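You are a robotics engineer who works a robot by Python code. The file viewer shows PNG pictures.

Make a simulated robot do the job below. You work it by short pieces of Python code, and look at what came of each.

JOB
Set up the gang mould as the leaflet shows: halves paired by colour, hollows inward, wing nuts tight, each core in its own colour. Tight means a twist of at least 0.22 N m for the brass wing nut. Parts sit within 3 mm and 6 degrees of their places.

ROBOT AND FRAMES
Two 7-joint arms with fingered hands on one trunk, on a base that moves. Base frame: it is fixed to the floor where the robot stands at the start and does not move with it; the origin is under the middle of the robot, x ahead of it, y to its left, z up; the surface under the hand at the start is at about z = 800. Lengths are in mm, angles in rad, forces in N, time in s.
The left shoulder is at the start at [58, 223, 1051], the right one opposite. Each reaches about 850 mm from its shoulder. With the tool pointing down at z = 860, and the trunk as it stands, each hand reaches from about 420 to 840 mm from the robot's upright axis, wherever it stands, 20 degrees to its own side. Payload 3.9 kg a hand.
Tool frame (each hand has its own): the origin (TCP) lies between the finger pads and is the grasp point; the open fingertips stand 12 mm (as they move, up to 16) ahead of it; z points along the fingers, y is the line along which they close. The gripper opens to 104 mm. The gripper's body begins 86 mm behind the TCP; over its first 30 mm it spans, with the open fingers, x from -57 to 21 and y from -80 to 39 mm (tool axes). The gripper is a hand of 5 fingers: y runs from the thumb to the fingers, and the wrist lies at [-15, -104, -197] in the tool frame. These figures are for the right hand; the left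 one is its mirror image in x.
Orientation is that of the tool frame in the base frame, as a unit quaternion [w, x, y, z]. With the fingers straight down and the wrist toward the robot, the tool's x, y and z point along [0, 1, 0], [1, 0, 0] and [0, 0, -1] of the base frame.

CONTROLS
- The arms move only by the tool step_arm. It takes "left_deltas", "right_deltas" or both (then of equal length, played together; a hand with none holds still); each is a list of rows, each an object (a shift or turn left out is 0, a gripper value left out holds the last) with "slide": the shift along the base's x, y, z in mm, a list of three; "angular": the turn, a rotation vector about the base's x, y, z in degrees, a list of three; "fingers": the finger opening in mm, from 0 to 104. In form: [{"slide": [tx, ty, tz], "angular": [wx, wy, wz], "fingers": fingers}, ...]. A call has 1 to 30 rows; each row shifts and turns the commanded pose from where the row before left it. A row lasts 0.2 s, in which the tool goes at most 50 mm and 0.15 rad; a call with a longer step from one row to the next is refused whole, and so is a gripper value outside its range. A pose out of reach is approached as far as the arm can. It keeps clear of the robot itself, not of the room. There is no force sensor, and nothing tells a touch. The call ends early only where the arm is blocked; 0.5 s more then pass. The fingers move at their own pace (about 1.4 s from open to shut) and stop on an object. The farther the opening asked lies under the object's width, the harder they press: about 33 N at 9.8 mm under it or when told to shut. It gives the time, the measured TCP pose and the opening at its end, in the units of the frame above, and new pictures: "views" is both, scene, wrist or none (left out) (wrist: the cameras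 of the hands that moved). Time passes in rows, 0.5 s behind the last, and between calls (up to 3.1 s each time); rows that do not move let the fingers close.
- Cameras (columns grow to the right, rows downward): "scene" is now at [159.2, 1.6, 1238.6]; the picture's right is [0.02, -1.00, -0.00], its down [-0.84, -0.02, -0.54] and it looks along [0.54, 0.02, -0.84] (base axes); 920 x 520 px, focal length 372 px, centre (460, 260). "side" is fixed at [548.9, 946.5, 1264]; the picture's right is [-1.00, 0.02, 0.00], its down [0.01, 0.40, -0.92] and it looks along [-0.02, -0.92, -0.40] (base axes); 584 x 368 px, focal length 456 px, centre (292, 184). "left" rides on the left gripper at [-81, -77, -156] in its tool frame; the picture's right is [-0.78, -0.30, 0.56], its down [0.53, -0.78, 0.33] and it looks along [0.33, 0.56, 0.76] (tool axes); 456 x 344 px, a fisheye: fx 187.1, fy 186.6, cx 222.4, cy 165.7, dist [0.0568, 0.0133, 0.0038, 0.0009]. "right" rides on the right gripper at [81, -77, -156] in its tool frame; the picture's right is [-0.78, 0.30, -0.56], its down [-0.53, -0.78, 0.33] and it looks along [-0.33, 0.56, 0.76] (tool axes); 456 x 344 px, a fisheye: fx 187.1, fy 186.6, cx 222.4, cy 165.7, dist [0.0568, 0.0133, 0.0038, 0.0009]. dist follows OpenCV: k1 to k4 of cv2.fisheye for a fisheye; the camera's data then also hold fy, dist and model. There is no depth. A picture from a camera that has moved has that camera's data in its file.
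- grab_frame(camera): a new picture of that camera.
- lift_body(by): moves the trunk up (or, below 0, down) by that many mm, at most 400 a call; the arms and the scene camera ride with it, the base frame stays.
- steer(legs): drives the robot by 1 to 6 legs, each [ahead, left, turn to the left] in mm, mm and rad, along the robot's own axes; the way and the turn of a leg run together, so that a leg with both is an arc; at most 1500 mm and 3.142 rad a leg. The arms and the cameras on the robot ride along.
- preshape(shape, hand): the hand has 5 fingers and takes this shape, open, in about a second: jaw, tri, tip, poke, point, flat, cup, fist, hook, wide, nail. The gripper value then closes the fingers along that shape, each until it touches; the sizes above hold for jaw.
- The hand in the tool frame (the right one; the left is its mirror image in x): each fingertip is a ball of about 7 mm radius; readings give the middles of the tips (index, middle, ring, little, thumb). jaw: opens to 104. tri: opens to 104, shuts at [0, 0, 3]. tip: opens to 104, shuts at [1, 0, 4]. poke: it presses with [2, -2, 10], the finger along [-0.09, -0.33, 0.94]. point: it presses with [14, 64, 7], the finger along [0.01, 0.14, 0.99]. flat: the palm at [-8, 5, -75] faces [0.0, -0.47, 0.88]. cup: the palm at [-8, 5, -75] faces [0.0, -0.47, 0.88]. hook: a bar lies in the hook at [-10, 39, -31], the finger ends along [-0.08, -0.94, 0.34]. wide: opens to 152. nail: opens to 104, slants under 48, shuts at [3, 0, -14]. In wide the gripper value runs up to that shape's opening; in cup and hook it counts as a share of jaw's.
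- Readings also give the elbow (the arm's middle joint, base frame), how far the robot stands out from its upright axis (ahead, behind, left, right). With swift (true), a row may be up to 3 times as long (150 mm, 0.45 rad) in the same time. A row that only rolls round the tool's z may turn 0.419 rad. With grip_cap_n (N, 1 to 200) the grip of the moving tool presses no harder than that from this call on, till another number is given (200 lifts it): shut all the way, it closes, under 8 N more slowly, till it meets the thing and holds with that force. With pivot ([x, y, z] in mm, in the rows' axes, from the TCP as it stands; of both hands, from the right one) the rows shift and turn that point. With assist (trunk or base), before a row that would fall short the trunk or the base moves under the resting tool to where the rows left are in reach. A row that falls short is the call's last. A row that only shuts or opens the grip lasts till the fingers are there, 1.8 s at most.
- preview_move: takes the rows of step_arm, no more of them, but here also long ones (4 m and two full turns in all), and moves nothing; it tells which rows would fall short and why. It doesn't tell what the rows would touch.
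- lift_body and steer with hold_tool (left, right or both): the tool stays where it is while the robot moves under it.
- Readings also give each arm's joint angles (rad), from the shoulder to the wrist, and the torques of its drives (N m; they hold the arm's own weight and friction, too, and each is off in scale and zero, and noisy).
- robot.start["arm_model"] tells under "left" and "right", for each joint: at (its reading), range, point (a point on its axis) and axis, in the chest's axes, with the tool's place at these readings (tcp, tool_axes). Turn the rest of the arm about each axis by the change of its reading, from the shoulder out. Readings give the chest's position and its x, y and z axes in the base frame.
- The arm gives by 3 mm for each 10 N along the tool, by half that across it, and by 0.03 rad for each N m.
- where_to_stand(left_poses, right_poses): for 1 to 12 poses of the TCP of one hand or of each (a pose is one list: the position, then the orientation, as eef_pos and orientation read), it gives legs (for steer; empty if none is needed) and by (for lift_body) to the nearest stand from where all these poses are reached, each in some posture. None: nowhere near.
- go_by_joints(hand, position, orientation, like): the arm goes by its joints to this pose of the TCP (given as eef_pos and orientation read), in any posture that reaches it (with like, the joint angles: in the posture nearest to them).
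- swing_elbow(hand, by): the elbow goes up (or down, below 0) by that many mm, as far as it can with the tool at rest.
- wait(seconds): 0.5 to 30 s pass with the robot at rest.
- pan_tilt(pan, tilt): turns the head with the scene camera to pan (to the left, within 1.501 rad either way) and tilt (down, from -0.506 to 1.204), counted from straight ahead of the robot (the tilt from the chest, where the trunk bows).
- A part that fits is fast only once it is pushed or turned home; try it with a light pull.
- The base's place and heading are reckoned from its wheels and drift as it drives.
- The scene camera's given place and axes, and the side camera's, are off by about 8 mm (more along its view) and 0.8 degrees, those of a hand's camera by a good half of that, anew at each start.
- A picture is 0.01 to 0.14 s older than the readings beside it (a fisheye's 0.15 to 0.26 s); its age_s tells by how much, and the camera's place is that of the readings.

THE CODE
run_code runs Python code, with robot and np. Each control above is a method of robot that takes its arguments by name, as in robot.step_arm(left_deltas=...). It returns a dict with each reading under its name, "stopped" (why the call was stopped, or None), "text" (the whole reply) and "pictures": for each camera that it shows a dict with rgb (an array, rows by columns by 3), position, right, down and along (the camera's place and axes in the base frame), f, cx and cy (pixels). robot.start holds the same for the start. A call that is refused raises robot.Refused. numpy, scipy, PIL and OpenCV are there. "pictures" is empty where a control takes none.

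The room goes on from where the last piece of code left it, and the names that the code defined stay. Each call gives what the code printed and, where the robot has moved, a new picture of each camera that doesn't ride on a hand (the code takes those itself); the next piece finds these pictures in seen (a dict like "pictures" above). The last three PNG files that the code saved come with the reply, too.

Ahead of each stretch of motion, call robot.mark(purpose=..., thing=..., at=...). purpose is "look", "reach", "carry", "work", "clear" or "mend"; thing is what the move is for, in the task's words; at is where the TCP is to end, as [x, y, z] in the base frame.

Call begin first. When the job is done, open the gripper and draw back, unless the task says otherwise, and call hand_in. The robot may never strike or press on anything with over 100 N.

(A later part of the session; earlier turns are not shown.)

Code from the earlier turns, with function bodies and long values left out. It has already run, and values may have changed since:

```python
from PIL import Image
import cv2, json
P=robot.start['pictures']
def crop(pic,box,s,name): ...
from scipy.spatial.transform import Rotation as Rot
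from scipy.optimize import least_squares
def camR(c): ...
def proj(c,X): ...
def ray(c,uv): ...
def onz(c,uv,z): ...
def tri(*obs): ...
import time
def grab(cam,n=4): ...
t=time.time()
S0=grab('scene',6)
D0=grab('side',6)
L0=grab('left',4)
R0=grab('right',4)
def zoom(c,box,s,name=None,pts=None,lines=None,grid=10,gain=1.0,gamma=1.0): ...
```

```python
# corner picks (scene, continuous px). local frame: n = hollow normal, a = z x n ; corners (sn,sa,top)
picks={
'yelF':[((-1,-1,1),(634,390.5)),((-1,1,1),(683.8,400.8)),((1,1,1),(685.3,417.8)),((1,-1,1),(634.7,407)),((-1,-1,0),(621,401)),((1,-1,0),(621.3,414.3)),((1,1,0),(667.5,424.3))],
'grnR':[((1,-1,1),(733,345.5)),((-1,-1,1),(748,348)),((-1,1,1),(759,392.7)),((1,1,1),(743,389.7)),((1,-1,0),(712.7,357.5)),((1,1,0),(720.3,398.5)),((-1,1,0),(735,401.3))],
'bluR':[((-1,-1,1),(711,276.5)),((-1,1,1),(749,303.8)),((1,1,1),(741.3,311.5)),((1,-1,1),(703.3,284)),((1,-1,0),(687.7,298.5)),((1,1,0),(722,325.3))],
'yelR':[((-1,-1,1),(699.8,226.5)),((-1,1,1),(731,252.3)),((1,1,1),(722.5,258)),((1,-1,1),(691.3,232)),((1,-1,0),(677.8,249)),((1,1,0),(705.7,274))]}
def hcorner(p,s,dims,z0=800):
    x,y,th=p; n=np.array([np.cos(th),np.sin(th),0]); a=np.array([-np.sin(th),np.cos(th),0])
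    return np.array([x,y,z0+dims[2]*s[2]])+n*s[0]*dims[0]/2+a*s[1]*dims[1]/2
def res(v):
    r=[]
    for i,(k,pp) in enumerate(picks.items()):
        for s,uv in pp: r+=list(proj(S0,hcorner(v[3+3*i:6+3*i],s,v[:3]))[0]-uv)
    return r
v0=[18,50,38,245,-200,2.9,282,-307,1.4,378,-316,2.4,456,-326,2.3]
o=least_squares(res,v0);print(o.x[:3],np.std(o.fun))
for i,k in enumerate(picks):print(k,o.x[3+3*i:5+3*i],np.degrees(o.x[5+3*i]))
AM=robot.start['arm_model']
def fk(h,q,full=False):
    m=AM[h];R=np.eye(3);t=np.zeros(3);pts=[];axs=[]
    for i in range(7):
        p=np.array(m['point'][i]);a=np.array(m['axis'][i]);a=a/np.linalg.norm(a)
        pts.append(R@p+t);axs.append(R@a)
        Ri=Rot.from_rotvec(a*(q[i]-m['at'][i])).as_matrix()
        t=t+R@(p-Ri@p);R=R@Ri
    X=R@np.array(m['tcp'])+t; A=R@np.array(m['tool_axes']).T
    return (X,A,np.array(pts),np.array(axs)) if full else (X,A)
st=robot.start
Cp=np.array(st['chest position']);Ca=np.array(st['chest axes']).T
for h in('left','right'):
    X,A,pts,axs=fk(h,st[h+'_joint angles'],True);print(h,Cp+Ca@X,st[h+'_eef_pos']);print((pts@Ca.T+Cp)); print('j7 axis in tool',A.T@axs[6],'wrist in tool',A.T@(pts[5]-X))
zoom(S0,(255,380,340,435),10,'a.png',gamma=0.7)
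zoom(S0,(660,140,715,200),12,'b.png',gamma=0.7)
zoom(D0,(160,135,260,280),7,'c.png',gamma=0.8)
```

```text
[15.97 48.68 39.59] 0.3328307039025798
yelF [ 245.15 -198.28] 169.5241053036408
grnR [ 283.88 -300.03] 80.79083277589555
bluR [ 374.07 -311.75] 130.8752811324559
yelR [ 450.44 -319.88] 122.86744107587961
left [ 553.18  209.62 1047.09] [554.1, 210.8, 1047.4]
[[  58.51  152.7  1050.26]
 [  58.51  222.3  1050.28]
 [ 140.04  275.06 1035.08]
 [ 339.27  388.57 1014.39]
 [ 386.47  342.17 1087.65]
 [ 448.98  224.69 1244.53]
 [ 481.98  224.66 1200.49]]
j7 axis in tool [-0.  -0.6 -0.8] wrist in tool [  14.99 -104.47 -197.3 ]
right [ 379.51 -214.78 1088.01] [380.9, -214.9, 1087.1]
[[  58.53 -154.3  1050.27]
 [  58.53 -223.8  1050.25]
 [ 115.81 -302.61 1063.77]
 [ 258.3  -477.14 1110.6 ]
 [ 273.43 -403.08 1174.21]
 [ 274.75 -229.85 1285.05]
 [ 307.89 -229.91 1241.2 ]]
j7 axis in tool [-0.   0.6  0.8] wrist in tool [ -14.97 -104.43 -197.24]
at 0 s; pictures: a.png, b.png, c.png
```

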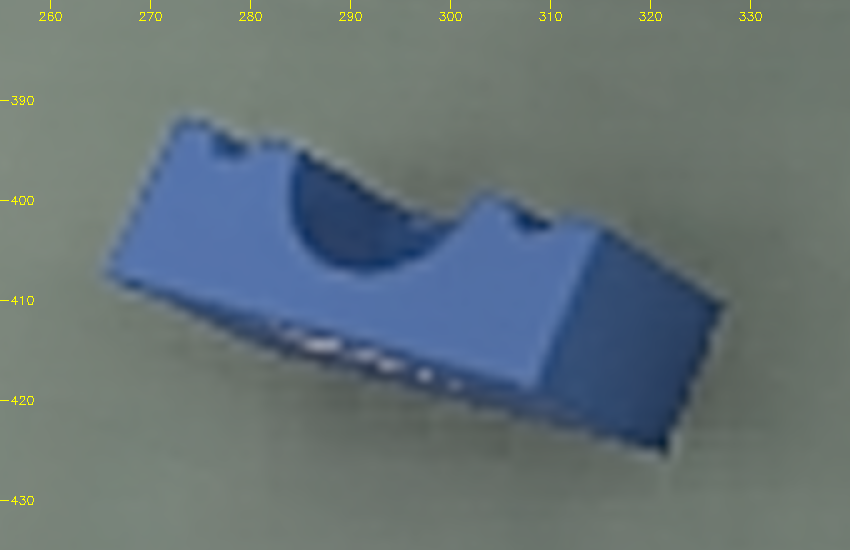

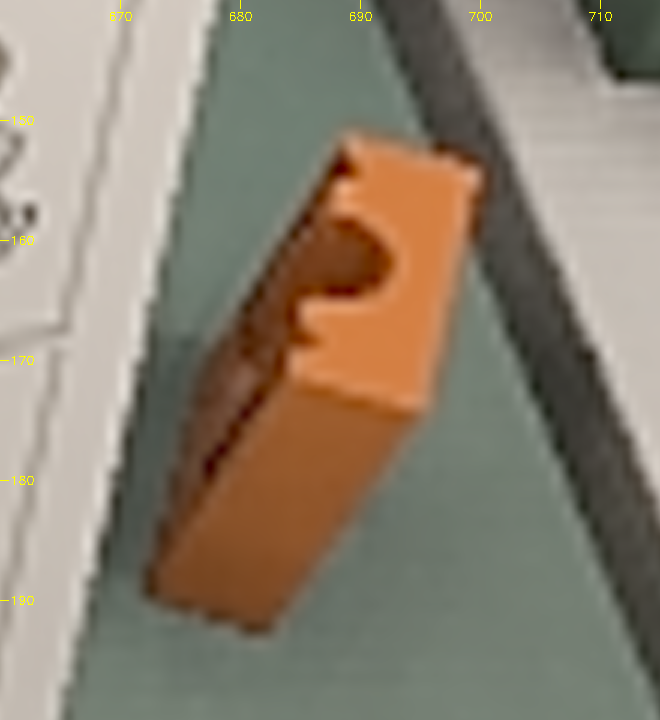

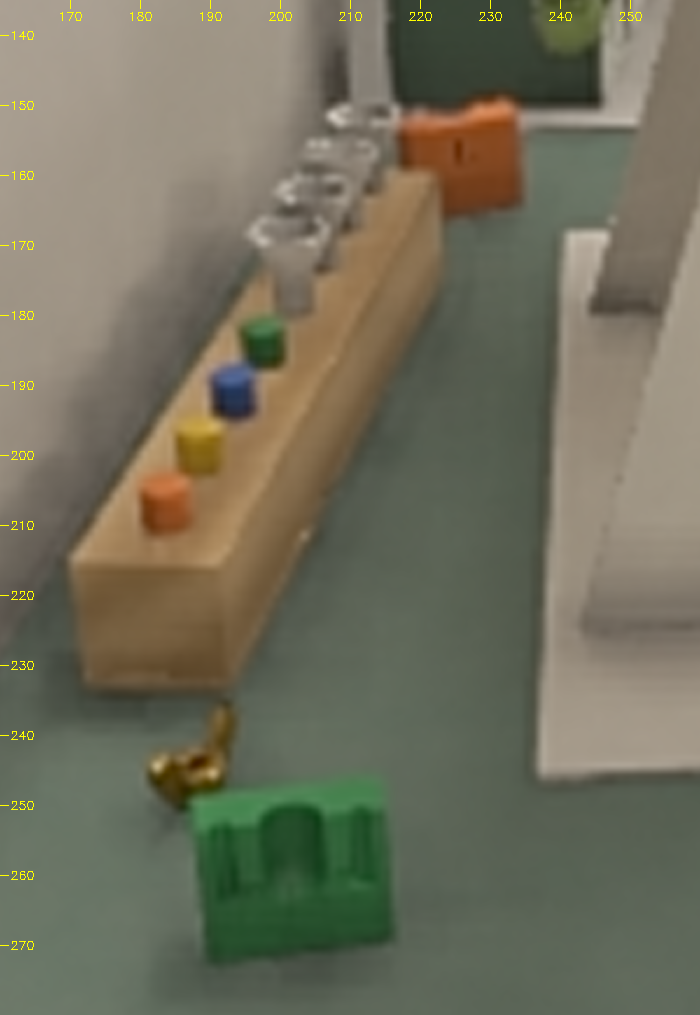

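```python
HD=(16,48.5,40)
def fithalf(obs,p0):
    o=least_squares(lambda p:np.concatenate([proj(c,hcorner(p,s,HD))[0]-uv for c,s,uv in obs]),p0)
    return o.x,np.std(o.fun)
H={}
for k,pp in picks.items():
    H[k],e=fithalf([(S0,s,uv) for s,uv in pp],[300,-300,2.0])
H['bluF'],e=fithalf([(S0,s,uv) for s,uv in [((1,1,1),(273,391.5)),((1,-1,1),(315,402.5)),((-1,-1,1),(308.5,418.8)),((-1,1,1),(265.3,407.5)),((1,-1,0),(327.7,410.3)),((-1,-1,0),(321.7,425.5))]],[233,182,-.3]);print(e)
H['orR'],e=fithalf([(S0,s,uv) for s,uv in [((1,-1,1),(688.5,151)),((-1,-1,1),(700.3,154)),((-1,1,1),(695.5,174.3)),((1,1,1),(683.8,171.3)),((1,1,0),(671.7,189.7)),((-1,1,0),(682.3,193))]],[590,-340,1.2]);print(e)
H['grnL'],e=fithalf([(D0,s,uv) for s,uv in [((1,-1,0),(189.5,272.7)),((1,1,0),(216.3,269.5)),((-1,1,1),(214.7,245.7)),((-1,-1,1),(187,248.5))]],[690,240,1.7]);print(e)
H['orB'],e=fithalf([(D0,s,uv) for s,uv in [((-1,-1,0),(234.7,164.3)),((-1,-1,1),(234,150.5)),((1,-1,1),(232,148.7)),((-1,1,1),(217.3,152.5))]],[715,-275,-1.3]);print(e)
for k,v in H.items():print(k,v[:2],np.degrees(v[2]))
# leaflet
print('leaf top L',tri((L0,(240,134)),(D0,(256,100))))
def onplane(c,uv,p,n):
    d=ray(c,uv);return c['position']+d*np.dot(p-c['position'],n)/np.dot(d,n)
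print('leaf top R',tri((R0,(272,103)),(S0,(706,2))))
print('rack', tri((D0,(191.5,216)),(D0,(191.5,216.01))) if 0 else '', onz(D0,(192.5,233.5),800),onz(D0,(172,233.5),800))
for z in (835,840): print(z,[onz(D0,uv,z) for uv in [(191.5,216),(170,215.5),(222.5,159.5),(183.7,209),(188.5,200.5),(193.3,193),(197.5,186),(202,178.5)]])
zoom(D0,(215,50,345,255),6,'a.png')
zoom(R0,(40,0,290,220),5,'b.png',grid=20)
zoom(L0,(170,0,456,280),4,'c.png',grid=20)
```

```text
0.2926848100745192
0.2945664731993409
0.21302760850867666
0.25581098367481175
yelF [ 245.1  -198.15] 169.48759301742845
grnR [ 283.79 -299.84] 80.87645522574155
bluR [ 373.92 -311.53] 130.9193718484075
yelR [ 450.24 -319.66] 122.93299585741917
bluF [236.16 178.27] -11.885207717566754
orR [ 599.87 -341.86] 65.06702877836953
grnL [696.71 249.98] 100.82488453442284
orB [ 716.84 -279.64] -67.34671825060909
leaf top L (array([ 592.56,  158.33, 1080.2 ]), [array([-3.6, -6.1]), array([2.8, 2.4])])
leaf top R (array([ 712.37, -300.94, 1017.31]), [array([-0.4,  2.6]), array([-1.8, -5.1])])
rack  [738.5  121.72 800.  ] [780.6  120.97 800.  ]
835 [array([739.42, 111.33, 835.  ]), array([783.88, 108.3 , 835.  ]), array([ 716.74, -222.32,  835.  ]), array([761.79,  78.79, 835.  ]), array([759.62,  36.97, 835.  ]), array([756.29,  -2.78, 835.  ]), array([753.6 , -42.61, 835.  ]), array([750.51, -88.52, 835.  ])]
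840 [array([737.19, 121.06, 840.  ]), array([781.14, 118.07, 840.  ]), array([ 714.78, -208.7 ,  840.  ]), array([759.3 ,  88.91, 840.  ]), array([757.17,  47.57, 840.  ]), array([753.87,   8.28, 840.  ]), array([751.21, -31.08, 840.  ]), array([748.16, -76.46, 840.  ])]
at 0 s; pictures: a.png, b.png, c.png
```

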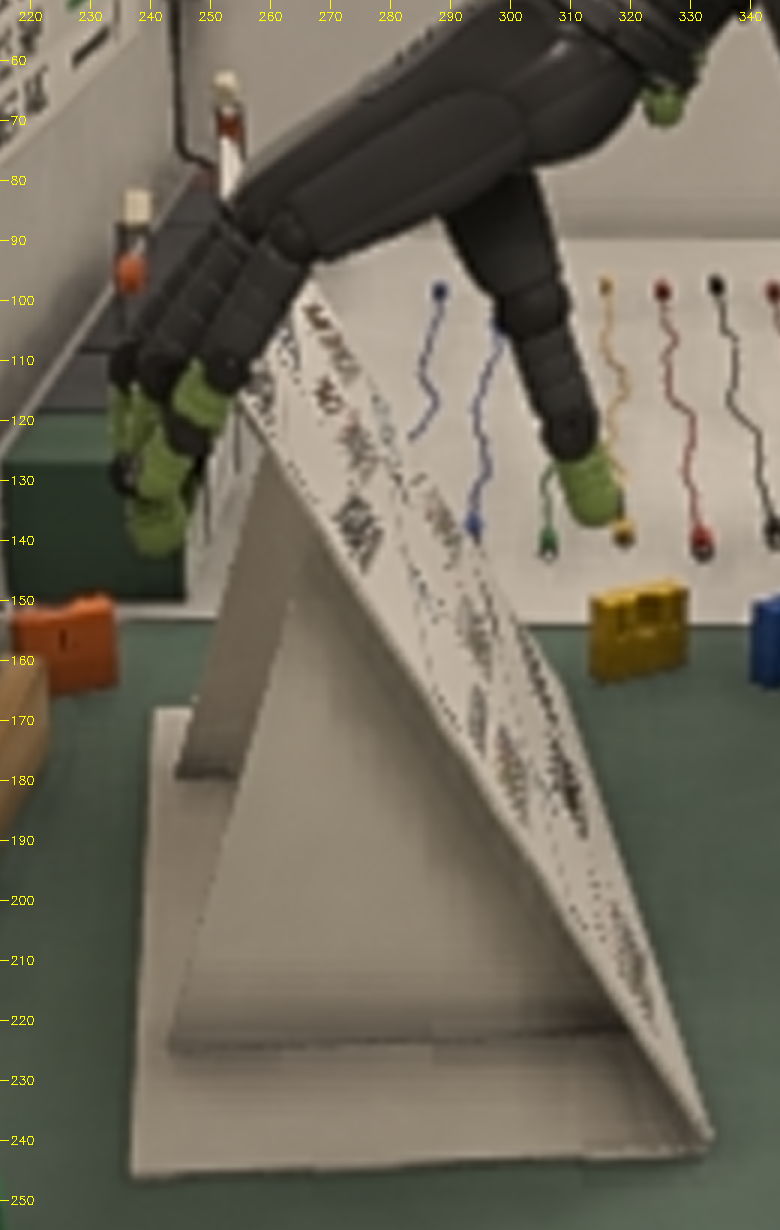

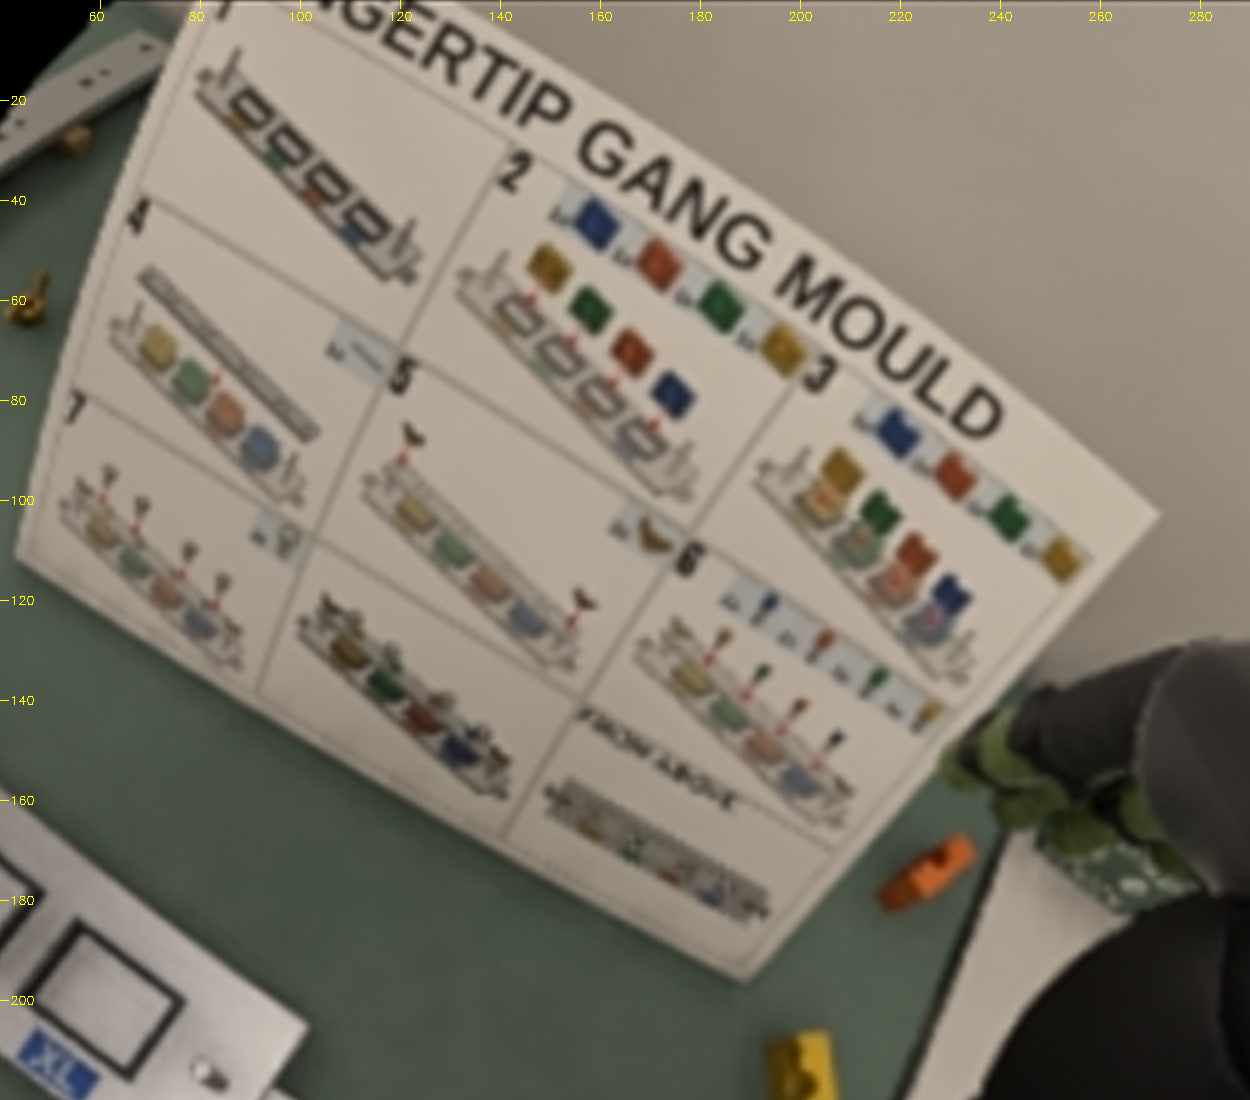

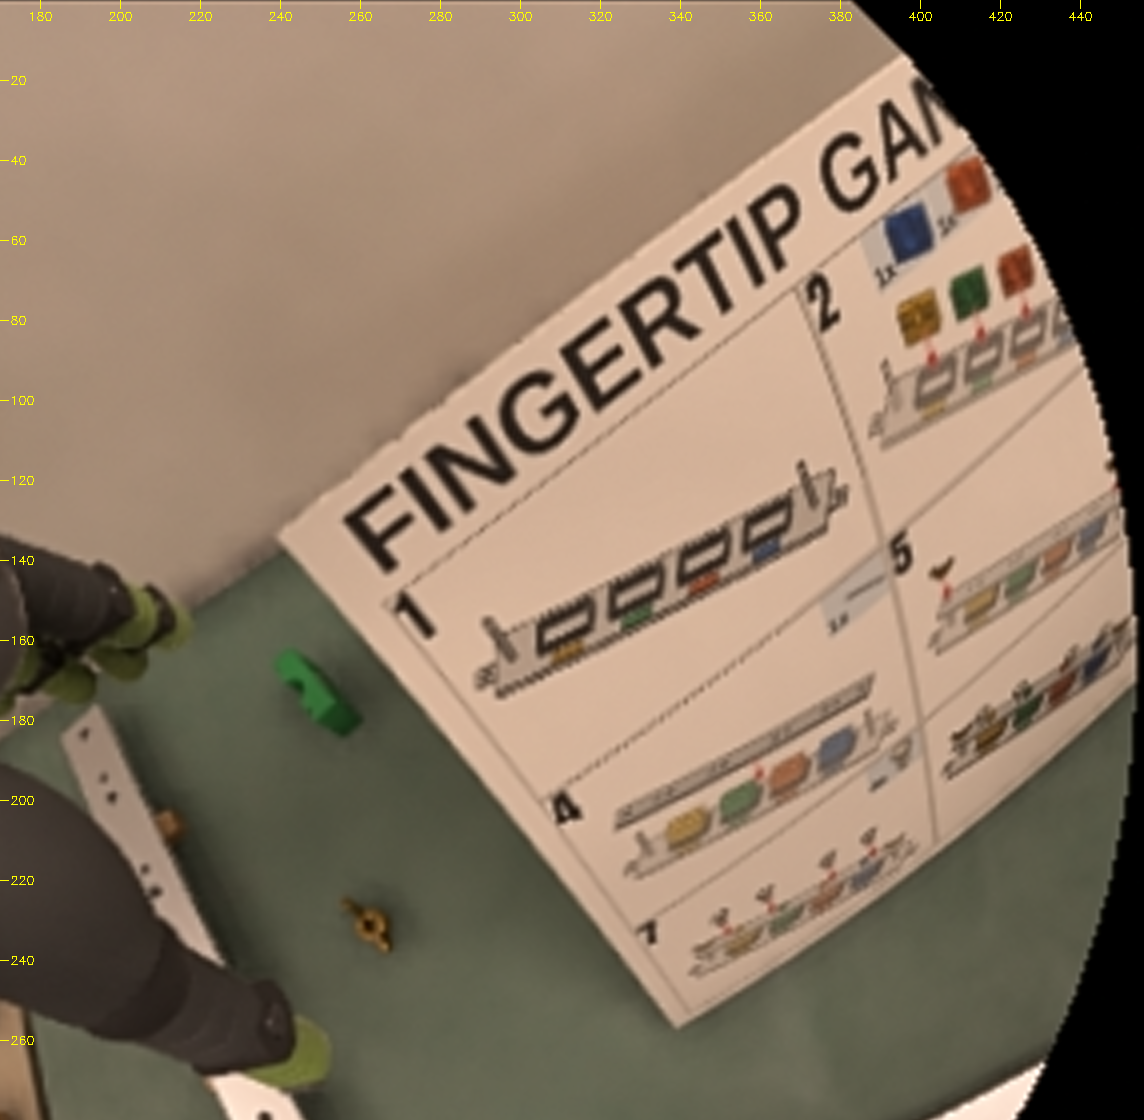

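```python
CORR={k:np.zeros(6) for k in('scene','side','left','right')}
def corr(c,name,v=None):
    v=CORR[name] if v is None else v
    R=camR(c); R2=R@Rot.from_rotvec(v[3:]).as_matrix(); d=dict(c)
    d['position']=c['position']+R@v[:3]; d['right'],d['down'],d['along']=R2.T; return d
IM={'scene':S0,'side':D0,'left':L0,'right':R0}
pts={
'g00':{'scene':(332.5,25),'left':(265.8,150.5)},
'g01':{'scene':(454.5,19.5),'right':(142.4,28.6),'left':(369.3,72)},
'g02':{'scene':(577.5,14.3),'right':(203,71)},
'g03':{'scene':(698.3,9.3),'right':(258.6,112)},
'gA':{'scene':(458.3,105.5),'right':(120,70.4),'left':(391,134.3)},
'gB':{'scene':(570,100),'right':(178.4,106.4)},
'gC':{'scene':(461.3,178),'right':(103,107.6),'left':(400.5,180)},
'gD':{'scene':(564.3,173),'right':(156.6,139.4)},
'BL':{'scene':(363.3,248.8),'right':(43,111.6),'left':(339.5,257),'side':(333.7,240)},
'BR':{'scene':(657.5,233.8),'right':(189.6,196.4)},
'plBR':{'scene':(548.1,311.9),'right':(101.8,205.2),'side':(363,187.8)},
'plFR':{'scene':(552.3,378.8),'right':(80.5,238.8)},
'plBL':{'scene':(253.6,296.3),'left':(291.7,319.3),'side':(385.8,275.3)},
'plFL':{'scene':(228.4,358.6),'side':(434.3,276.8)},
'scrR':{'scene':(559.8,345.3),'right':(96,225)},
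'scrL':{'scene':(233.2,326.6),'side':(411.7,282.3),'left':(292.7,337.7)},
'studL':{'scene':(228.8,304.8),'side':(411.3,241)},
'studR':{'scene':(544,321.7),'side':(382.3,167.3)},
'barh':{'scene':(210.6,254.8),'side':(360.8,295.7),'left':(248.3,304)},
'barh2':{'scene':(219.2,222),'side':(324.8,299.8),'left':(236.3,279.7)},
'nut':{'scene':(301,188.5),'side':(276.6,273),'left':(262.8,231.3)},
}
names=list(pts);cams=list(IM)
X0=np.array([tri(*[(IM[c],uv) for c,uv in pts[n].items()])[0] for n in names])
SIG={'scene':[5,5,8,.008,.008,.008],'side':[5,5,8,.008,.008,.008],'left':[3,3,4,.005,.005,.005],'right':[3,3,4,.005,.005,.005]}
def res(v):
    cv={c:v[6*i:6*i+6] for i,c in enumerate(cams)};X=v[24:].reshape(-1,3);cc={c:corr(IM[c],c,cv[c]) for c in cams}
    r=[]
    for n,x in zip(names,X):
        for c,uv in pts[n].items(): r+=list((proj(cc[c],x)[0]-uv)/0.5)
    for c in cams:r+=list(cv[c]/SIG[c])
    z={n:x[2] for n,x in zip(names,X)}
    r+=[(z['plBR']-z['plFR'])/.3,(z['plBL']-z['plFR'])/.3,(z['plFL']-z['plFR'])/.3,(z['BL']-z['BR'])/.5,(z['studL']-z['studR'])/.5,(z['g00']-z['g03'])/.5]
    return r
o=least_squares(res,np.r_[np.zeros(24),X0.ravel()],loss='soft_l1',x_scale='jac')
for i,c in enumerate(cams):CORR[c]=o.x[6*i:6*i+6];print(c,CORR[c][:3],np.degrees(CORR[c][3:]))
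XX=dict(zip(names,o.x[24:].reshape(-1,3)))
for n in names:print(n,XX[n],[np.round(proj(corr(IM[c],c),XX[n])[0]-uv,1) for c,uv in pts[n].items()])
G=np.array([XX[n] for n in names[:10]]);g0=G.mean(0);gn=np.linalg.svd(G-g0)[2][2];print(gn,(G-g0)@gn)
print('TL',onplane(corr(L0,'left'),(239.5,134.3),g0,gn),'TR',onplane(corr(R0,'right'),(272.4,102.6),g0,gn))
Dc=corr(D0,'side');print('foot',onz(Dc,(236.8,246),800),onz(Dc,(240.7,168),802))
```

```text
scene [ 0.13  4.37 -4.15] [ 0.01 -0.38  0.71]
side [ 2.46 -6.55 -1.39] [ 0.03 -0.11 -0.12]
left [ 0.17 -3.86  7.94] [ 0.09 -0.01  0.14]
right [-1.51  0.13 -1.09] [-0.08  0.08 -0.78]
g00 [ 585.45  150.58 1039.94] [array([-0.2,  0.2]), array([ 0.1, -0.2])]
g01 [ 591.57   17.48 1041.55] [array([-0.1,  0.1]), array([-0.3,  0.2]), array([-0. , -0.3])]
g02 [ 598.16 -116.4  1042.39] [array([0.2, 0.2]), array([ 0. , -1.1])]
g03 [ 612.97 -252.03 1039.88] [array([ 0.2, -0. ]), array([-0.2, -0.2])]
gA [549.77  13.55 965.69] [array([ 0.4, -0.1]), array([ 0.2, -0.3]), array([-0.1,  0.8])]
gB [ 561.65 -120.89  964.17] [array([-0.1, -0.1]), array([0. , 0.2])]
gC [505.76  10.68 889.76] [array([ 0.2, -0. ]), array([ 0. , -0.1]), array([-0.1,  0.2])]
gD [ 514.96 -123.76  889.85] [array([-0.2, -0.2]), array([0.1, 0.8])]
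BL [449.67 150.4  806.9 ] [array([-0. ,  0.2]), array([0.1, 0.1]), array([-0.3, -0.3]), array([ 0.2, -0.1])]
BR [ 478.3  -270.23  806.86] [array([ 0. , -0.2]), array([-0.2,  0.3])]
plBR [352.11 -98.75 810.98] [array([-0.2,  0.1]), array([0.4, 0.1]), array([-0.1, -0.1])]
plFR [269.53 -94.57 810.97] [array([ 0.1, -0. ]), array([-0.1, -0.1])]
plBL [371.6  280.96 811.01] [array([ 0.1, -0.1]), array([ 0. , -0.2]), array([0.5, 0.2])]
plFL [288.9  285.02 810.91] [array([-0.1, -0. ]), array([-0. , -0.2])]
scrR [ 309.76 -108.53  808.91] [array([-0., -0.]), array([0., 0.])]
scrL [330.87 295.78 806.89] [array([ 0.2, -0. ]), array([-0.2,  0.1]), array([-0.2,  0.7])]
studL [330.12 266.05 871.47] [array([-0. , -0.1]), array([ 0.2, -0.2])]
studR [312.65 -79.25 871.67] [array([0. , 0.1]), array([-0.2,  0.6])]
barh [428.04 352.88 823.08] [array([-0.2, -0. ]), array([-0.1,  0. ]), array([ 0.3, -0. ])]
barh2 [485.54 362.21 822.75] [array([ 0.1, -0.2]), array([0.1, 0.1]), array([0.1, 0.1])]
nut [563.05 267.72 809.42] [array([-0.4,  0.3]), array([-0.3, -0.2]), array([ 0.3, -0.2])]
[ 0.87  0.06 -0.5 ] [ 2.02 -1.37 -4.02  2.   -0.14  2.92 -0.73 -0.79  0.12 -0.02]
TL [ 598.38  160.63 1067.78] TR [ 628.08 -259.78 1069.35]
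foot [643.3  160.01 800.  ] [ 672.51 -262.22  802.  ]
at 0 s; pictures: none, as the robot has not moved
```

```python
def Rtool(psi,tx=0,ty=0):
    # psi: heading of tool y (deg); ty: turn about tool y; tx: turn about tool x
    p=np.radians(psi); y=np.array([np.cos(p),np.sin(p),0]); z=np.array([0,0,-1.]); x=np.cross(y,z)
    return np.stack([x,y,z],1)@Rot.from_euler('YX',[ty,tx],degrees=True).as_matrix()
def quat(R):
    q=Rot.from_matrix(R).as_quat(); return [q[3],q[0],q[1],q[2]]
def Rq(q): return Rot.from_quat([q[1],q[2],q[3],q[0]]).as_matrix()
def pose(p,R): return [float(a) for a in list(p)+quat(R)]
for nm,kw in [('core L',dict(left_poses=[pose((751,-31,850),Rtool(-90))])),('core L tilt',dict(left_poses=[pose((751,-31,850),Rtool(-90,0,-30))])),('core L0',dict(left_poses=[pose((751,-31,850),Rtool(0))])),
  ('far',dict(left_poses=[pose((1100,200,850),Rtool(0))])),
  ('mould R',dict(right_poses=[pose((327,y,840),Rtool(90)) for y in (-20,200)])),('mould L',dict(left_poses=[pose((327,y,840),Rtool(-90)) for y in (-20,200)])),
  ('mould0',dict(left_poses=[pose((327,y,840),Rtool(0)) for y in (-20,200)]))]:
    r=robot.where_to_stand(**kw);print(nm,r['text'])
r=robot.preview_move(left_deltas=[{'slide':[200,0,-190]}]);print(r['text'])
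r=robot.preview_move(left_deltas=[{'slide':[280,0,-190]}]);print(r['text'])
r=robot.preview_move(left_deltas=[{'slide':[380,0,-190]}]);print(r)
zoom(D0,(330,0,584,368),4,'a.png',grid=20,gamma=0.6)
zoom(S0,(0,380,920,520),1.7,'b.png',grid=50,gamma=0.5)
```

```text
core L legs: [[75.0, 0.0, 0.0], [0.0, 0.0, -0.524]]
by: 0.0
core L tilt legs: None
by: None
core L0 legs: [[75.0, 0.0, 0.0], [0.0, 0.0, -0.262]]
by: 0.0
far legs: None
by: None
mould R legs: []
by: 0.0
mould L legs: []
by: 0.0
mould0 legs: [[-75.0, 0.0, 0.0]]
by: 0.0
every row is in reach
left fingertips at the last pose, as now bent (base frame): [[811.0, 205.0, 854.0], [812.0, 222.0, 853.0], [813.0, 239.0, 857.0], [810.0, 254.0, 876.0], [694.0, 211.0, 856.0]]
left hand would fall short: row 1 (row 1: the arm is stretched; short by 48.0 mm and 0.0 rad; the last pose is in reach with the trunk moved by -150.0 mm; with assist the robot looks for a place from which the rows are in reach)
left fingertips at the last pose, as now bent (base frame): [[891.0, 205.0, 854.0], [892.0, 222.0, 853.0], [893.0, 239.0, 857.0], [890.0, 254.0, 876.0], [774.0, 211.0, 856.0]]
{'stopped': None, 'text': 'left hand would fall short: row 1 (row 1: the arm is stretched; short by 162.0 mm and 0.0 rad; no clear posture reaches the last pose from here; it does with the base 200.0 mm ahead and 0.0 to the left; with assist the robot looks for a place from which the rows are in reach)\nleft fingertips at the last pose, as now bent (base frame): [[991.0, 205.0, 854.0], [992.0, 222.0, 853.0], [993.0, 239.0, 857.0], [990.0, 254.0, 876.0], [874.0, 211.0, 856.0]]', 'left hand would fall short': 'row 1 (row 1: the arm is stretched; short by 162.0 mm and 0.0 rad; no clear posture reaches the last pose from here; it does with the base 200.0 mm ahead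 and 0.0 to the left; with assist the robot looks for a place from which the rows are in reach)', 'left fingertips at the last pose, as now bent (base frame)': [[991.0, 205.0, 854.0], [992.0, 222.0, 853.0], [993.0, 239.0, 857.0], [990.0, 254.0, 876.0], [874.0, 211.0, 856.0]], 'pictures': {}}
at 0 s; pictures: scene, side, a.png, b.png
```

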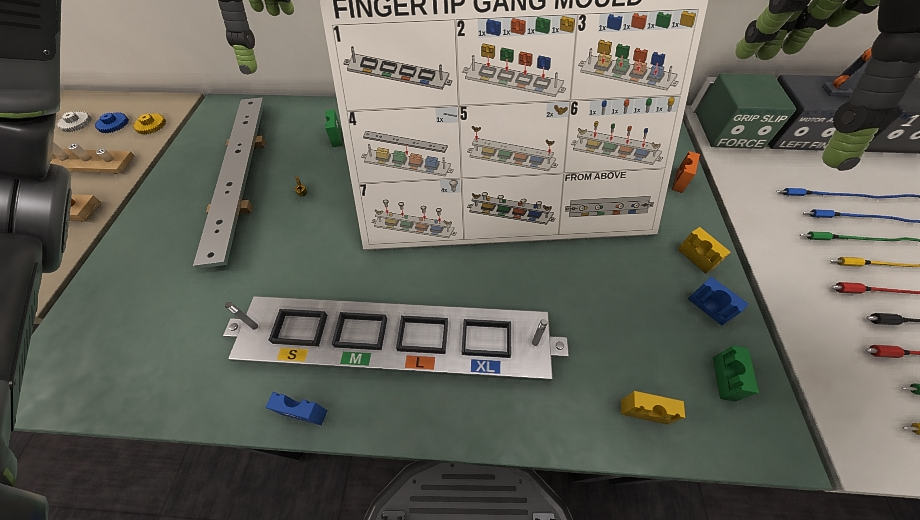

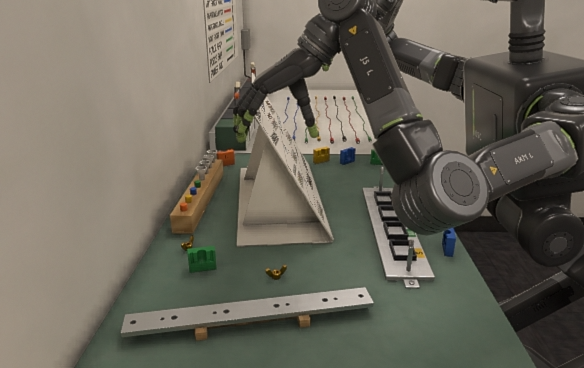

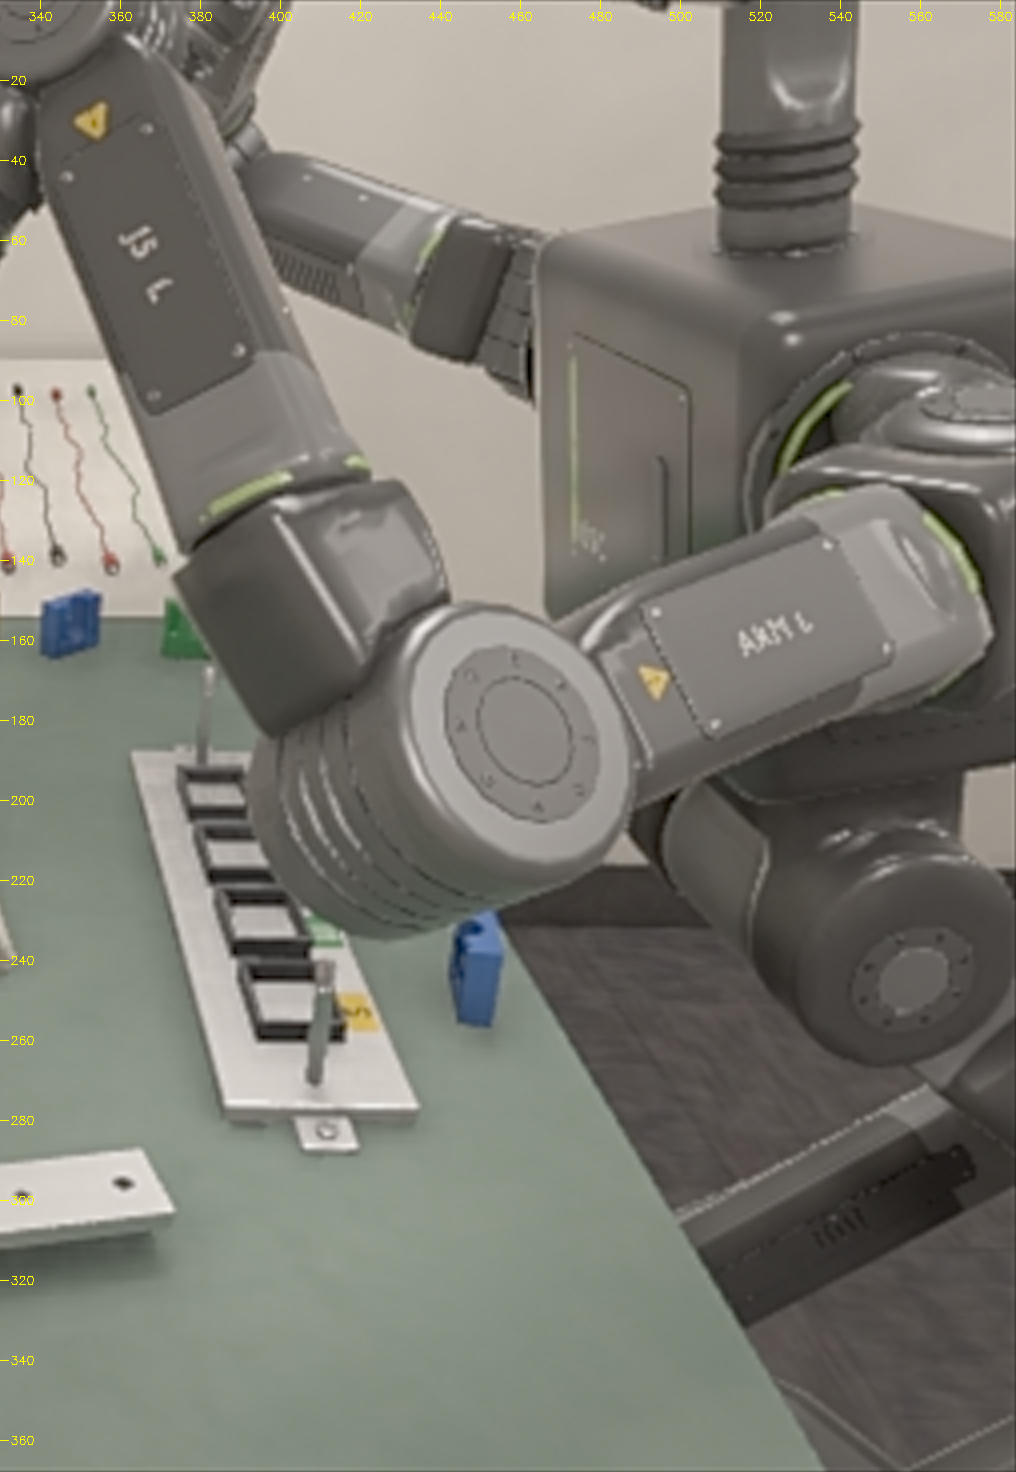

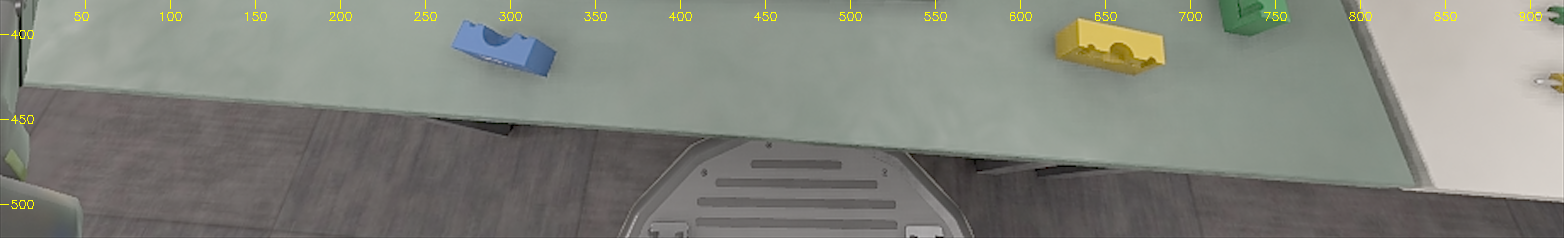

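```python
def _prep(h):
    m=AM[h];A=np.array(m['axis'],float);A/=np.linalg.norm(A,axis=1)[:,None]
    K=np.zeros((7,3,3))
    for i,a in enumerate(A):K[i]=[[0,-a[2],a[1]],[a[2],0,-a[0]],[-a[1],a[0],0]]
    TA=np.array(m['tool_axes'],float).T;u,s,vt=np.linalg.svd(TA)
    return dict(A=A,K=K,K2=K@K,P=np.array(m['point'],float),at=np.array(m['at']),lo=np.array(m['range'])[:,0],hi=np.array(m['range'])[:,1],tcp=np.array(m['tcp']),TA=u@vt)
KM={h:_prep(h) for h in('left','right')}
def bfk(h,Q):
    m=KM[h];N=len(Q);R=np.tile(np.eye(3),(N,1,1));t=np.zeros((N,3));pts=np.zeros((N,7,3));axs=np.zeros((N,7,3));d=Q-m['at']
    s=np.sin(d);c=1-np.cos(d)
    for i in range(7):
        pts[:,i]=R@m['P'][i]+t;axs[:,i]=R@m['A'][i]
        Ri=np.eye(3)+s[:,i,None,None]*m['K'][i]+c[:,i,None,None]*m['K2'][i]
        R=R@Ri;t=pts[:,i]-R@m['P'][i]
    return R@m['tcp']+t,R@m['TA'],pts,axs
def bik(h,Xt,Rt,Q0,it=40,mg=0.03):
    m=KM[h];Q=Q0.copy();W=200.
    for k in range(it):
        X,R,pts,axs=bfk(h,Q)
        e=np.concatenate([Xt-X,W*Rot.from_matrix(Rt@R.transpose(0,2,1)).as_rotvec()],1)
        J=np.concatenate([np.cross(axs,X[:,None]-pts),W*axs],2).transpose(0,2,1)
        lam=(30. if k<it*0.5 else 3.)**2
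        dq=(J.transpose(0,2,1)@np.linalg.solve(J@J.transpose(0,2,1)+lam*np.eye(6),e[...,None]))[...,0]
        act=((Q<=m['lo']+mg+1e-9)&(dq<0))|((Q>=m['hi']-mg-1e-9)&(dq>0))
        if act.any():
            J=J*(~act)[:,None,:]
            dq=(J.transpose(0,2,1)@np.linalg.solve(J@J.transpose(0,2,1)+lam*np.eye(6),e[...,None]))[...,0]
        dq*=np.minimum(1,0.5/(np.abs(dq).max(1)+1e-9))[:,None]
        Q=np.clip(Q+dq,m['lo']+mg,m['hi']-mg)
    X,R,pts,axs=bfk(h,Q)
    err=np.linalg.norm(Xt-X,axis=1)+W*np.linalg.norm(Rot.from_matrix(Rt@R.transpose(0,2,1)).as_rotvec(),axis=1)
    return Q,err,pts
rng=np.random.default_rng(0)
def chest_at(bx=0,by=0,th=0,cp=None,ca=None):
    cp=Cp0 if cp is None else cp; ca=Ca0 if ca is None else ca
    Rz=Rot.from_euler('z',th,degrees=True).as_matrix();return Rz@cp+[bx,by,0],Rz@ca
Cp0=Cp.copy();Ca0=Ca.copy()
def selfclear(h,pts):
    # arm capsules against chest/head boxes (chest frame)
    E,Wr=pts[:,3],pts[:,5];S=pts[:,1];d=1e9
    for a,b,r,ts in((S,E,45,(.5,.75,1)),(E,Wr,45,(0,.25,.5,.75,1))):
        for t in ts:
            p=a+(b-a)*t
            for c,hs in(((0,0,-20),(105,140,130)),((40,0,220),(100,90,100)),((0,0,-220),(80,110,100))):
                d=np.minimum(d,np.linalg.norm(np.maximum(np.abs(p-c)-hs,0),axis=1)-r)
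    return d
def iksols(h,X,R,ch=None,N=60,mg=0.03):
    cp,ca=ch if ch is not None else (Cp0,Ca0);m=KM[h]
    Q0=m['lo']+(m['hi']-m['lo'])*rng.random((N,7))
    Q,err,pts=bik(h,ca.T@(np.array(X,float)-cp),ca.T@R,Q0,mg=mg)
    ok=(err<1.0)&(selfclear(h,pts)>0)
    return Q[ok],pts[ok]@ca.T+cp
def margin(h,Q): return np.minimum(Q-KM[h]['lo'],KM[h]['hi']-Q).min(1)
def psimap(h,X,ch=None,ty=0):
    s=''
    for psi in range(-180,180,15):
        Q,pts=iksols(h,X,Rtool(psi,0,ty),ch,N=40)
        s+='.' if len(Q)==0 else str(min(9,int(margin(h,Q).max()*10)))
        if psi%90==75:s+='|'
    return s
t=time.time()
locs={k:(v[0],v[1],832) for k,v in H.items()};locs.update(S=(327,203,840),M=(323,130,840),L=(320,57,840),XL=(316,-16,840))
print(' '*12+'-180   -90    0      90')
for h in('right','left'):
    for k,X in locs.items(): print(h.ljust(6)+k.ljust(6)+psimap(h,X))
print(time.time()-t)
```

```text
-180   -90    0      90
right yelF  22110.|......|......|..0112|
right grnR  33111.|......|....01|233333|
right bluR  111021|110...|.01234|554333|
right yelR  221101|232222|234567|752221|
right bluF  1.....|......|...123|333321|
right orR   ..1111|343658|897687|42....|
right grnL  ......|......|......|......|
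right orB   ......|.45588|9985..|......|
right S     ......|......|.11233|333210|
right M     2000..|....01|223334|555443|
right L     433111|001122|211112|345665|
right XL    430330|121201|0...01|234556|
left  yelF  012233|3221..|......|......|
left  grnR  ....00|00....|......|......|
left  bluR  ......|000...|......|......|
left  yelR  ......|......|......|......|
left  bluF  11110.|......|......|.00111|
left  orR   ......|......|......|......|
left  grnL  ......|..5889|687554|2.....|
left  orB   ......|......|......|......|
left  S     352433|210...|.....0|023313|
left  M     434432|10....|....10|134324|
left  L     565432|10....|..0123|232444|
left  XL    266543|210000|122022|112324|
48.4926438331604
at 0 s; pictures: none, as the robot has not moved
```

```python
def psimap(h,X,ch=None,ty=0,N=16):
    cp,ca=ch if ch is not None else (Cp0,Ca0);m=KM[h]
    ps=np.arange(-180,180,15);Rt=np.repeat(np.array([ca.T@Rtool(p,0,ty) for p in ps]),N,0)
    Q0=m['lo']+(m['hi']-m['lo'])*rng.random((len(Rt),7))
    Q,err,pts=bik(h,ca.T@(np.array(X,float)-cp),Rt,Q0,it=30)
    sg=1 if h=='left' else -1
    pw=pts@ca.T+cp
    ok=(err<1.5)&(selfclear(h,pts)>0)&(pts[:,3,1]*sg>120)&(pw[:,3,2]>930)
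    mg=np.where(ok,margin(h,Q),-1).reshape(len(ps),N).max(1)
    s=''
    for p,v in zip(ps,mg):
        s+='.' if v<0 else str(min(9,int(v*10)))
        if p%90==75:s+='|'
    return s
up=(np.array([10,0,1256.]),Rot.from_euler('y',0.05).as_matrix())
t=time.time()
print(' '*12+'-180   -90    0      90')
for h,ks in(('right',['yelF','grnR','bluR','yelR','orR','orB','bluF','S','M','L','XL']),('left',['bluF','grnL','S','M','XL'])):
    for k in ks: print(h.ljust(6)+k.ljust(6)+psimap(h,locs[k],chest_at(0,0,0,*up))+'   '+psimap(h,locs[k],chest_at(-120,0,0))+'   '+psimap(h,locs[k],chest_at(-80,0,0,*up)))
print(time.time()-t)
```

```text
-180   -90    0      90
right yelF  034402|000100|000112|334444|   031200|321...|...012|345552|   144341|001221|112234|565656|
right grnR  543120|011111|112344|566635|   100222|011000|011345|663233|   532000|033322|334566|388240|
right bluR  413111|133333|344567|887254|   201122|134433|443658|654021|   212311|144455|557899|787433|
right yelR  113212|034555|567587|865444|   000110|334320|674866|53210.|   .23113|231578|859998|8641..|
right orR   .....3|351884|999973|......|   ......|.45685|7861..|......|   ......|.16788|874...|......|
right orB   ......|...356|54....|......|   ......|......|......|......|   ......|......|......|......|
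right bluF  ......|......|.23342|444321|   ......|......|.123.4|434321|   ......|......|.23334|44332.|
right S     ......|......|.02322|3332..|   ......|......|.12333|332...|   ......|......|.22132|121...|
right M     1.....|.....1|234555|3554.2|   ......|....02|245554|554321|   ......|....12|244515|35432.|
right L     43101.|0.1010|334445|677654|   2010.0|011213|251556|765443|   3.1...|001.14|456676|476543|
right XL    643220|20.010|233331|556771|   131202|021311|033345|677623|   542222|122022|544556|388765|
left  bluF  444433|221000|000110|200345|   035542|321...|....02|322011|   655165|443221|.12220|2.2435|
left  grnL  ......|....57|87762.|......|   ......|......|......|......|   ......|......|......|......|
left  S     557765|543221|111222|123102|   024455|354322|112222|212111|   516445|765543|333321|103322|
left  M     567055|433221|122221|003434|   134477|654222|122132|11.000|   455798|465443|3.2231|0.0442|
left  XL    547776|544333|2.2002|012232|   336567|154403|442310|11.122|   455578|856155|530020|.12213|
11.584550619125366
at 0 s; pictures: none, as the robot has not moved
```

```python
LOG=[]
def keep(r):
    global ST
    ST={k:v for k,v in r.items() if k not in('pictures','text')}; LOG.append(ST); return r
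def show(r,keys=None):
    print('stopped:',r['stopped'],'t',r['time_s'])
    for h in('left','right'):
        if keys is None or h in keys:
            print(h,r[h+'_eef_pos'],r[h+'_orientation'],'w',r[h+'_width'],'q',r[h+'_joint angles'],'elb',r[h+'_elbow'],'tq',r[h+'_joint torques'])
    print('base',r['robot x, y, heading'],'chest',r['chest position'],r['chest axes'][0])
robot.mark(purpose='reach',thing='yellow half',at=[245,-198,832])
r=keep(robot.lift_body(by=170));print(r['text'])
r=keep(robot.preshape(shape='tip',hand='right'));print(r['text'])
```

```text
time_s: 2.6
left_eef_pos: [555.0, 210.7, 1215.8]
left_orientation: [0.001, 0.707, 0.707, 0.003]
left_width: 103.5
left_shape: jaw
left_fingertips: [[-6.3, 57.7, 2.5], [11.6, 58.9, 4.3], [27.9, 59.7, -0.3], [42.5, 57.5, -19.8], [-0.1, -59.4, 1.8]]
left_joint angles: [1.34, 0.452, -0.534, 1.585, 0.723, -1.962, 0.525]
left_joint torques: [17.78, 0.46, 3.4, 3.16, -0.14, 0.44, 0.22]
left_elbow: [306.9, 358.8, 1175.9]
right_eef_pos: [381.4, -213.5, 1255.5]
right_orientation: [-0.001, 0.707, 0.707, 0.001]
right_width: 103.6
right_shape: jaw
right_fingertips: [[6.7, 57.8, 2.7], [-10.5, 59.1, 3.5], [-27.9, 59.3, -0.4], [-43.0, 57.1, -19.3], [0.5, -59.4, 1.8]]
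right_joint angles: [1.67, 0.869, -0.824, 2.124, 1.414, -2.002, 1.087]
right_joint torques: [10.99, -0.39, 5.64, -2.09, -0.56, 0.42, -0.03]
right_elbow: [233.0, -464.9, 1265.3]
trunk travel left (down, up): [-345.0, 46.0]
robot x, y, heading: [0.6, 1.9, 0.001]
stands out: [631.0, 336.0, 434.0, 541.0]
chest position: [-24.5, -0.2, 1233.4]
chest axes: [[1.0, 0.0, -0.0098], [0.0, 1.0, 0.0004], [0.0098, -0.0004, 1.0]]
head pan, tilt: [0.023, 0.831]
time_s: 3.5
left_eef_pos: [553.1, 209.6, 1215.9]
left_orientation: [0.0, 0.707, 0.707, 0.002]
left_width: 103.5
left_shape: jaw
left_fingertips: [[-6.3, 57.7, 2.5], [11.6, 58.9, 4.3], [27.9, 59.7, -0.3], [42.5, 57.5, -19.8], [-0.1, -59.4, 1.8]]
left_joint angles: [1.342, 0.452, -0.534, 1.585, 0.724, -1.963, 0.525]
left_joint torques: [17.48, 0.89, 3.55, 3.09, -0.2, 0.49, 0.12]
left_elbow: [306.2, 357.4, 1179.4]
right_eef_pos: [380.6, -214.8, 1256.1]
right_orientation: [0.001, 0.708, 0.706, 0.001]
right_width: 98.0
right_shape: tip
right_fingertips: [[0.4, 57.7, 1.5], [-9.2, -3.5, -45.7], [-25.5, -7.0, -52.8], [-36.4, -8.6, -56.2], [0.5, -59.4, 1.8]]
right_joint angles: [1.672, 0.871, -0.822, 2.124, 1.415, -2.004, 1.087]
right_joint torques: [11.24, -0.91, 5.35, -1.76, -0.61, 0.49, -0.07]
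right_elbow: [231.0, -461.0, 1267.8]
trunk travel left (down, up): [-345.0, 46.0]
robot x, y, heading: [0.6, 1.9, 0.001]
stands out: [630.0, 336.0, 434.0, 542.0]
chest position: [-24.7, -0.3, 1233.4]
chest axes: [[1.0, 0.0, -0.0097], [0.0, 1.0, 0.0004], [0.0097, -0.0004, 1.0]]
head pan, tilt: [0.023, 0.831]
at 4 s; pictures: scene, side
```

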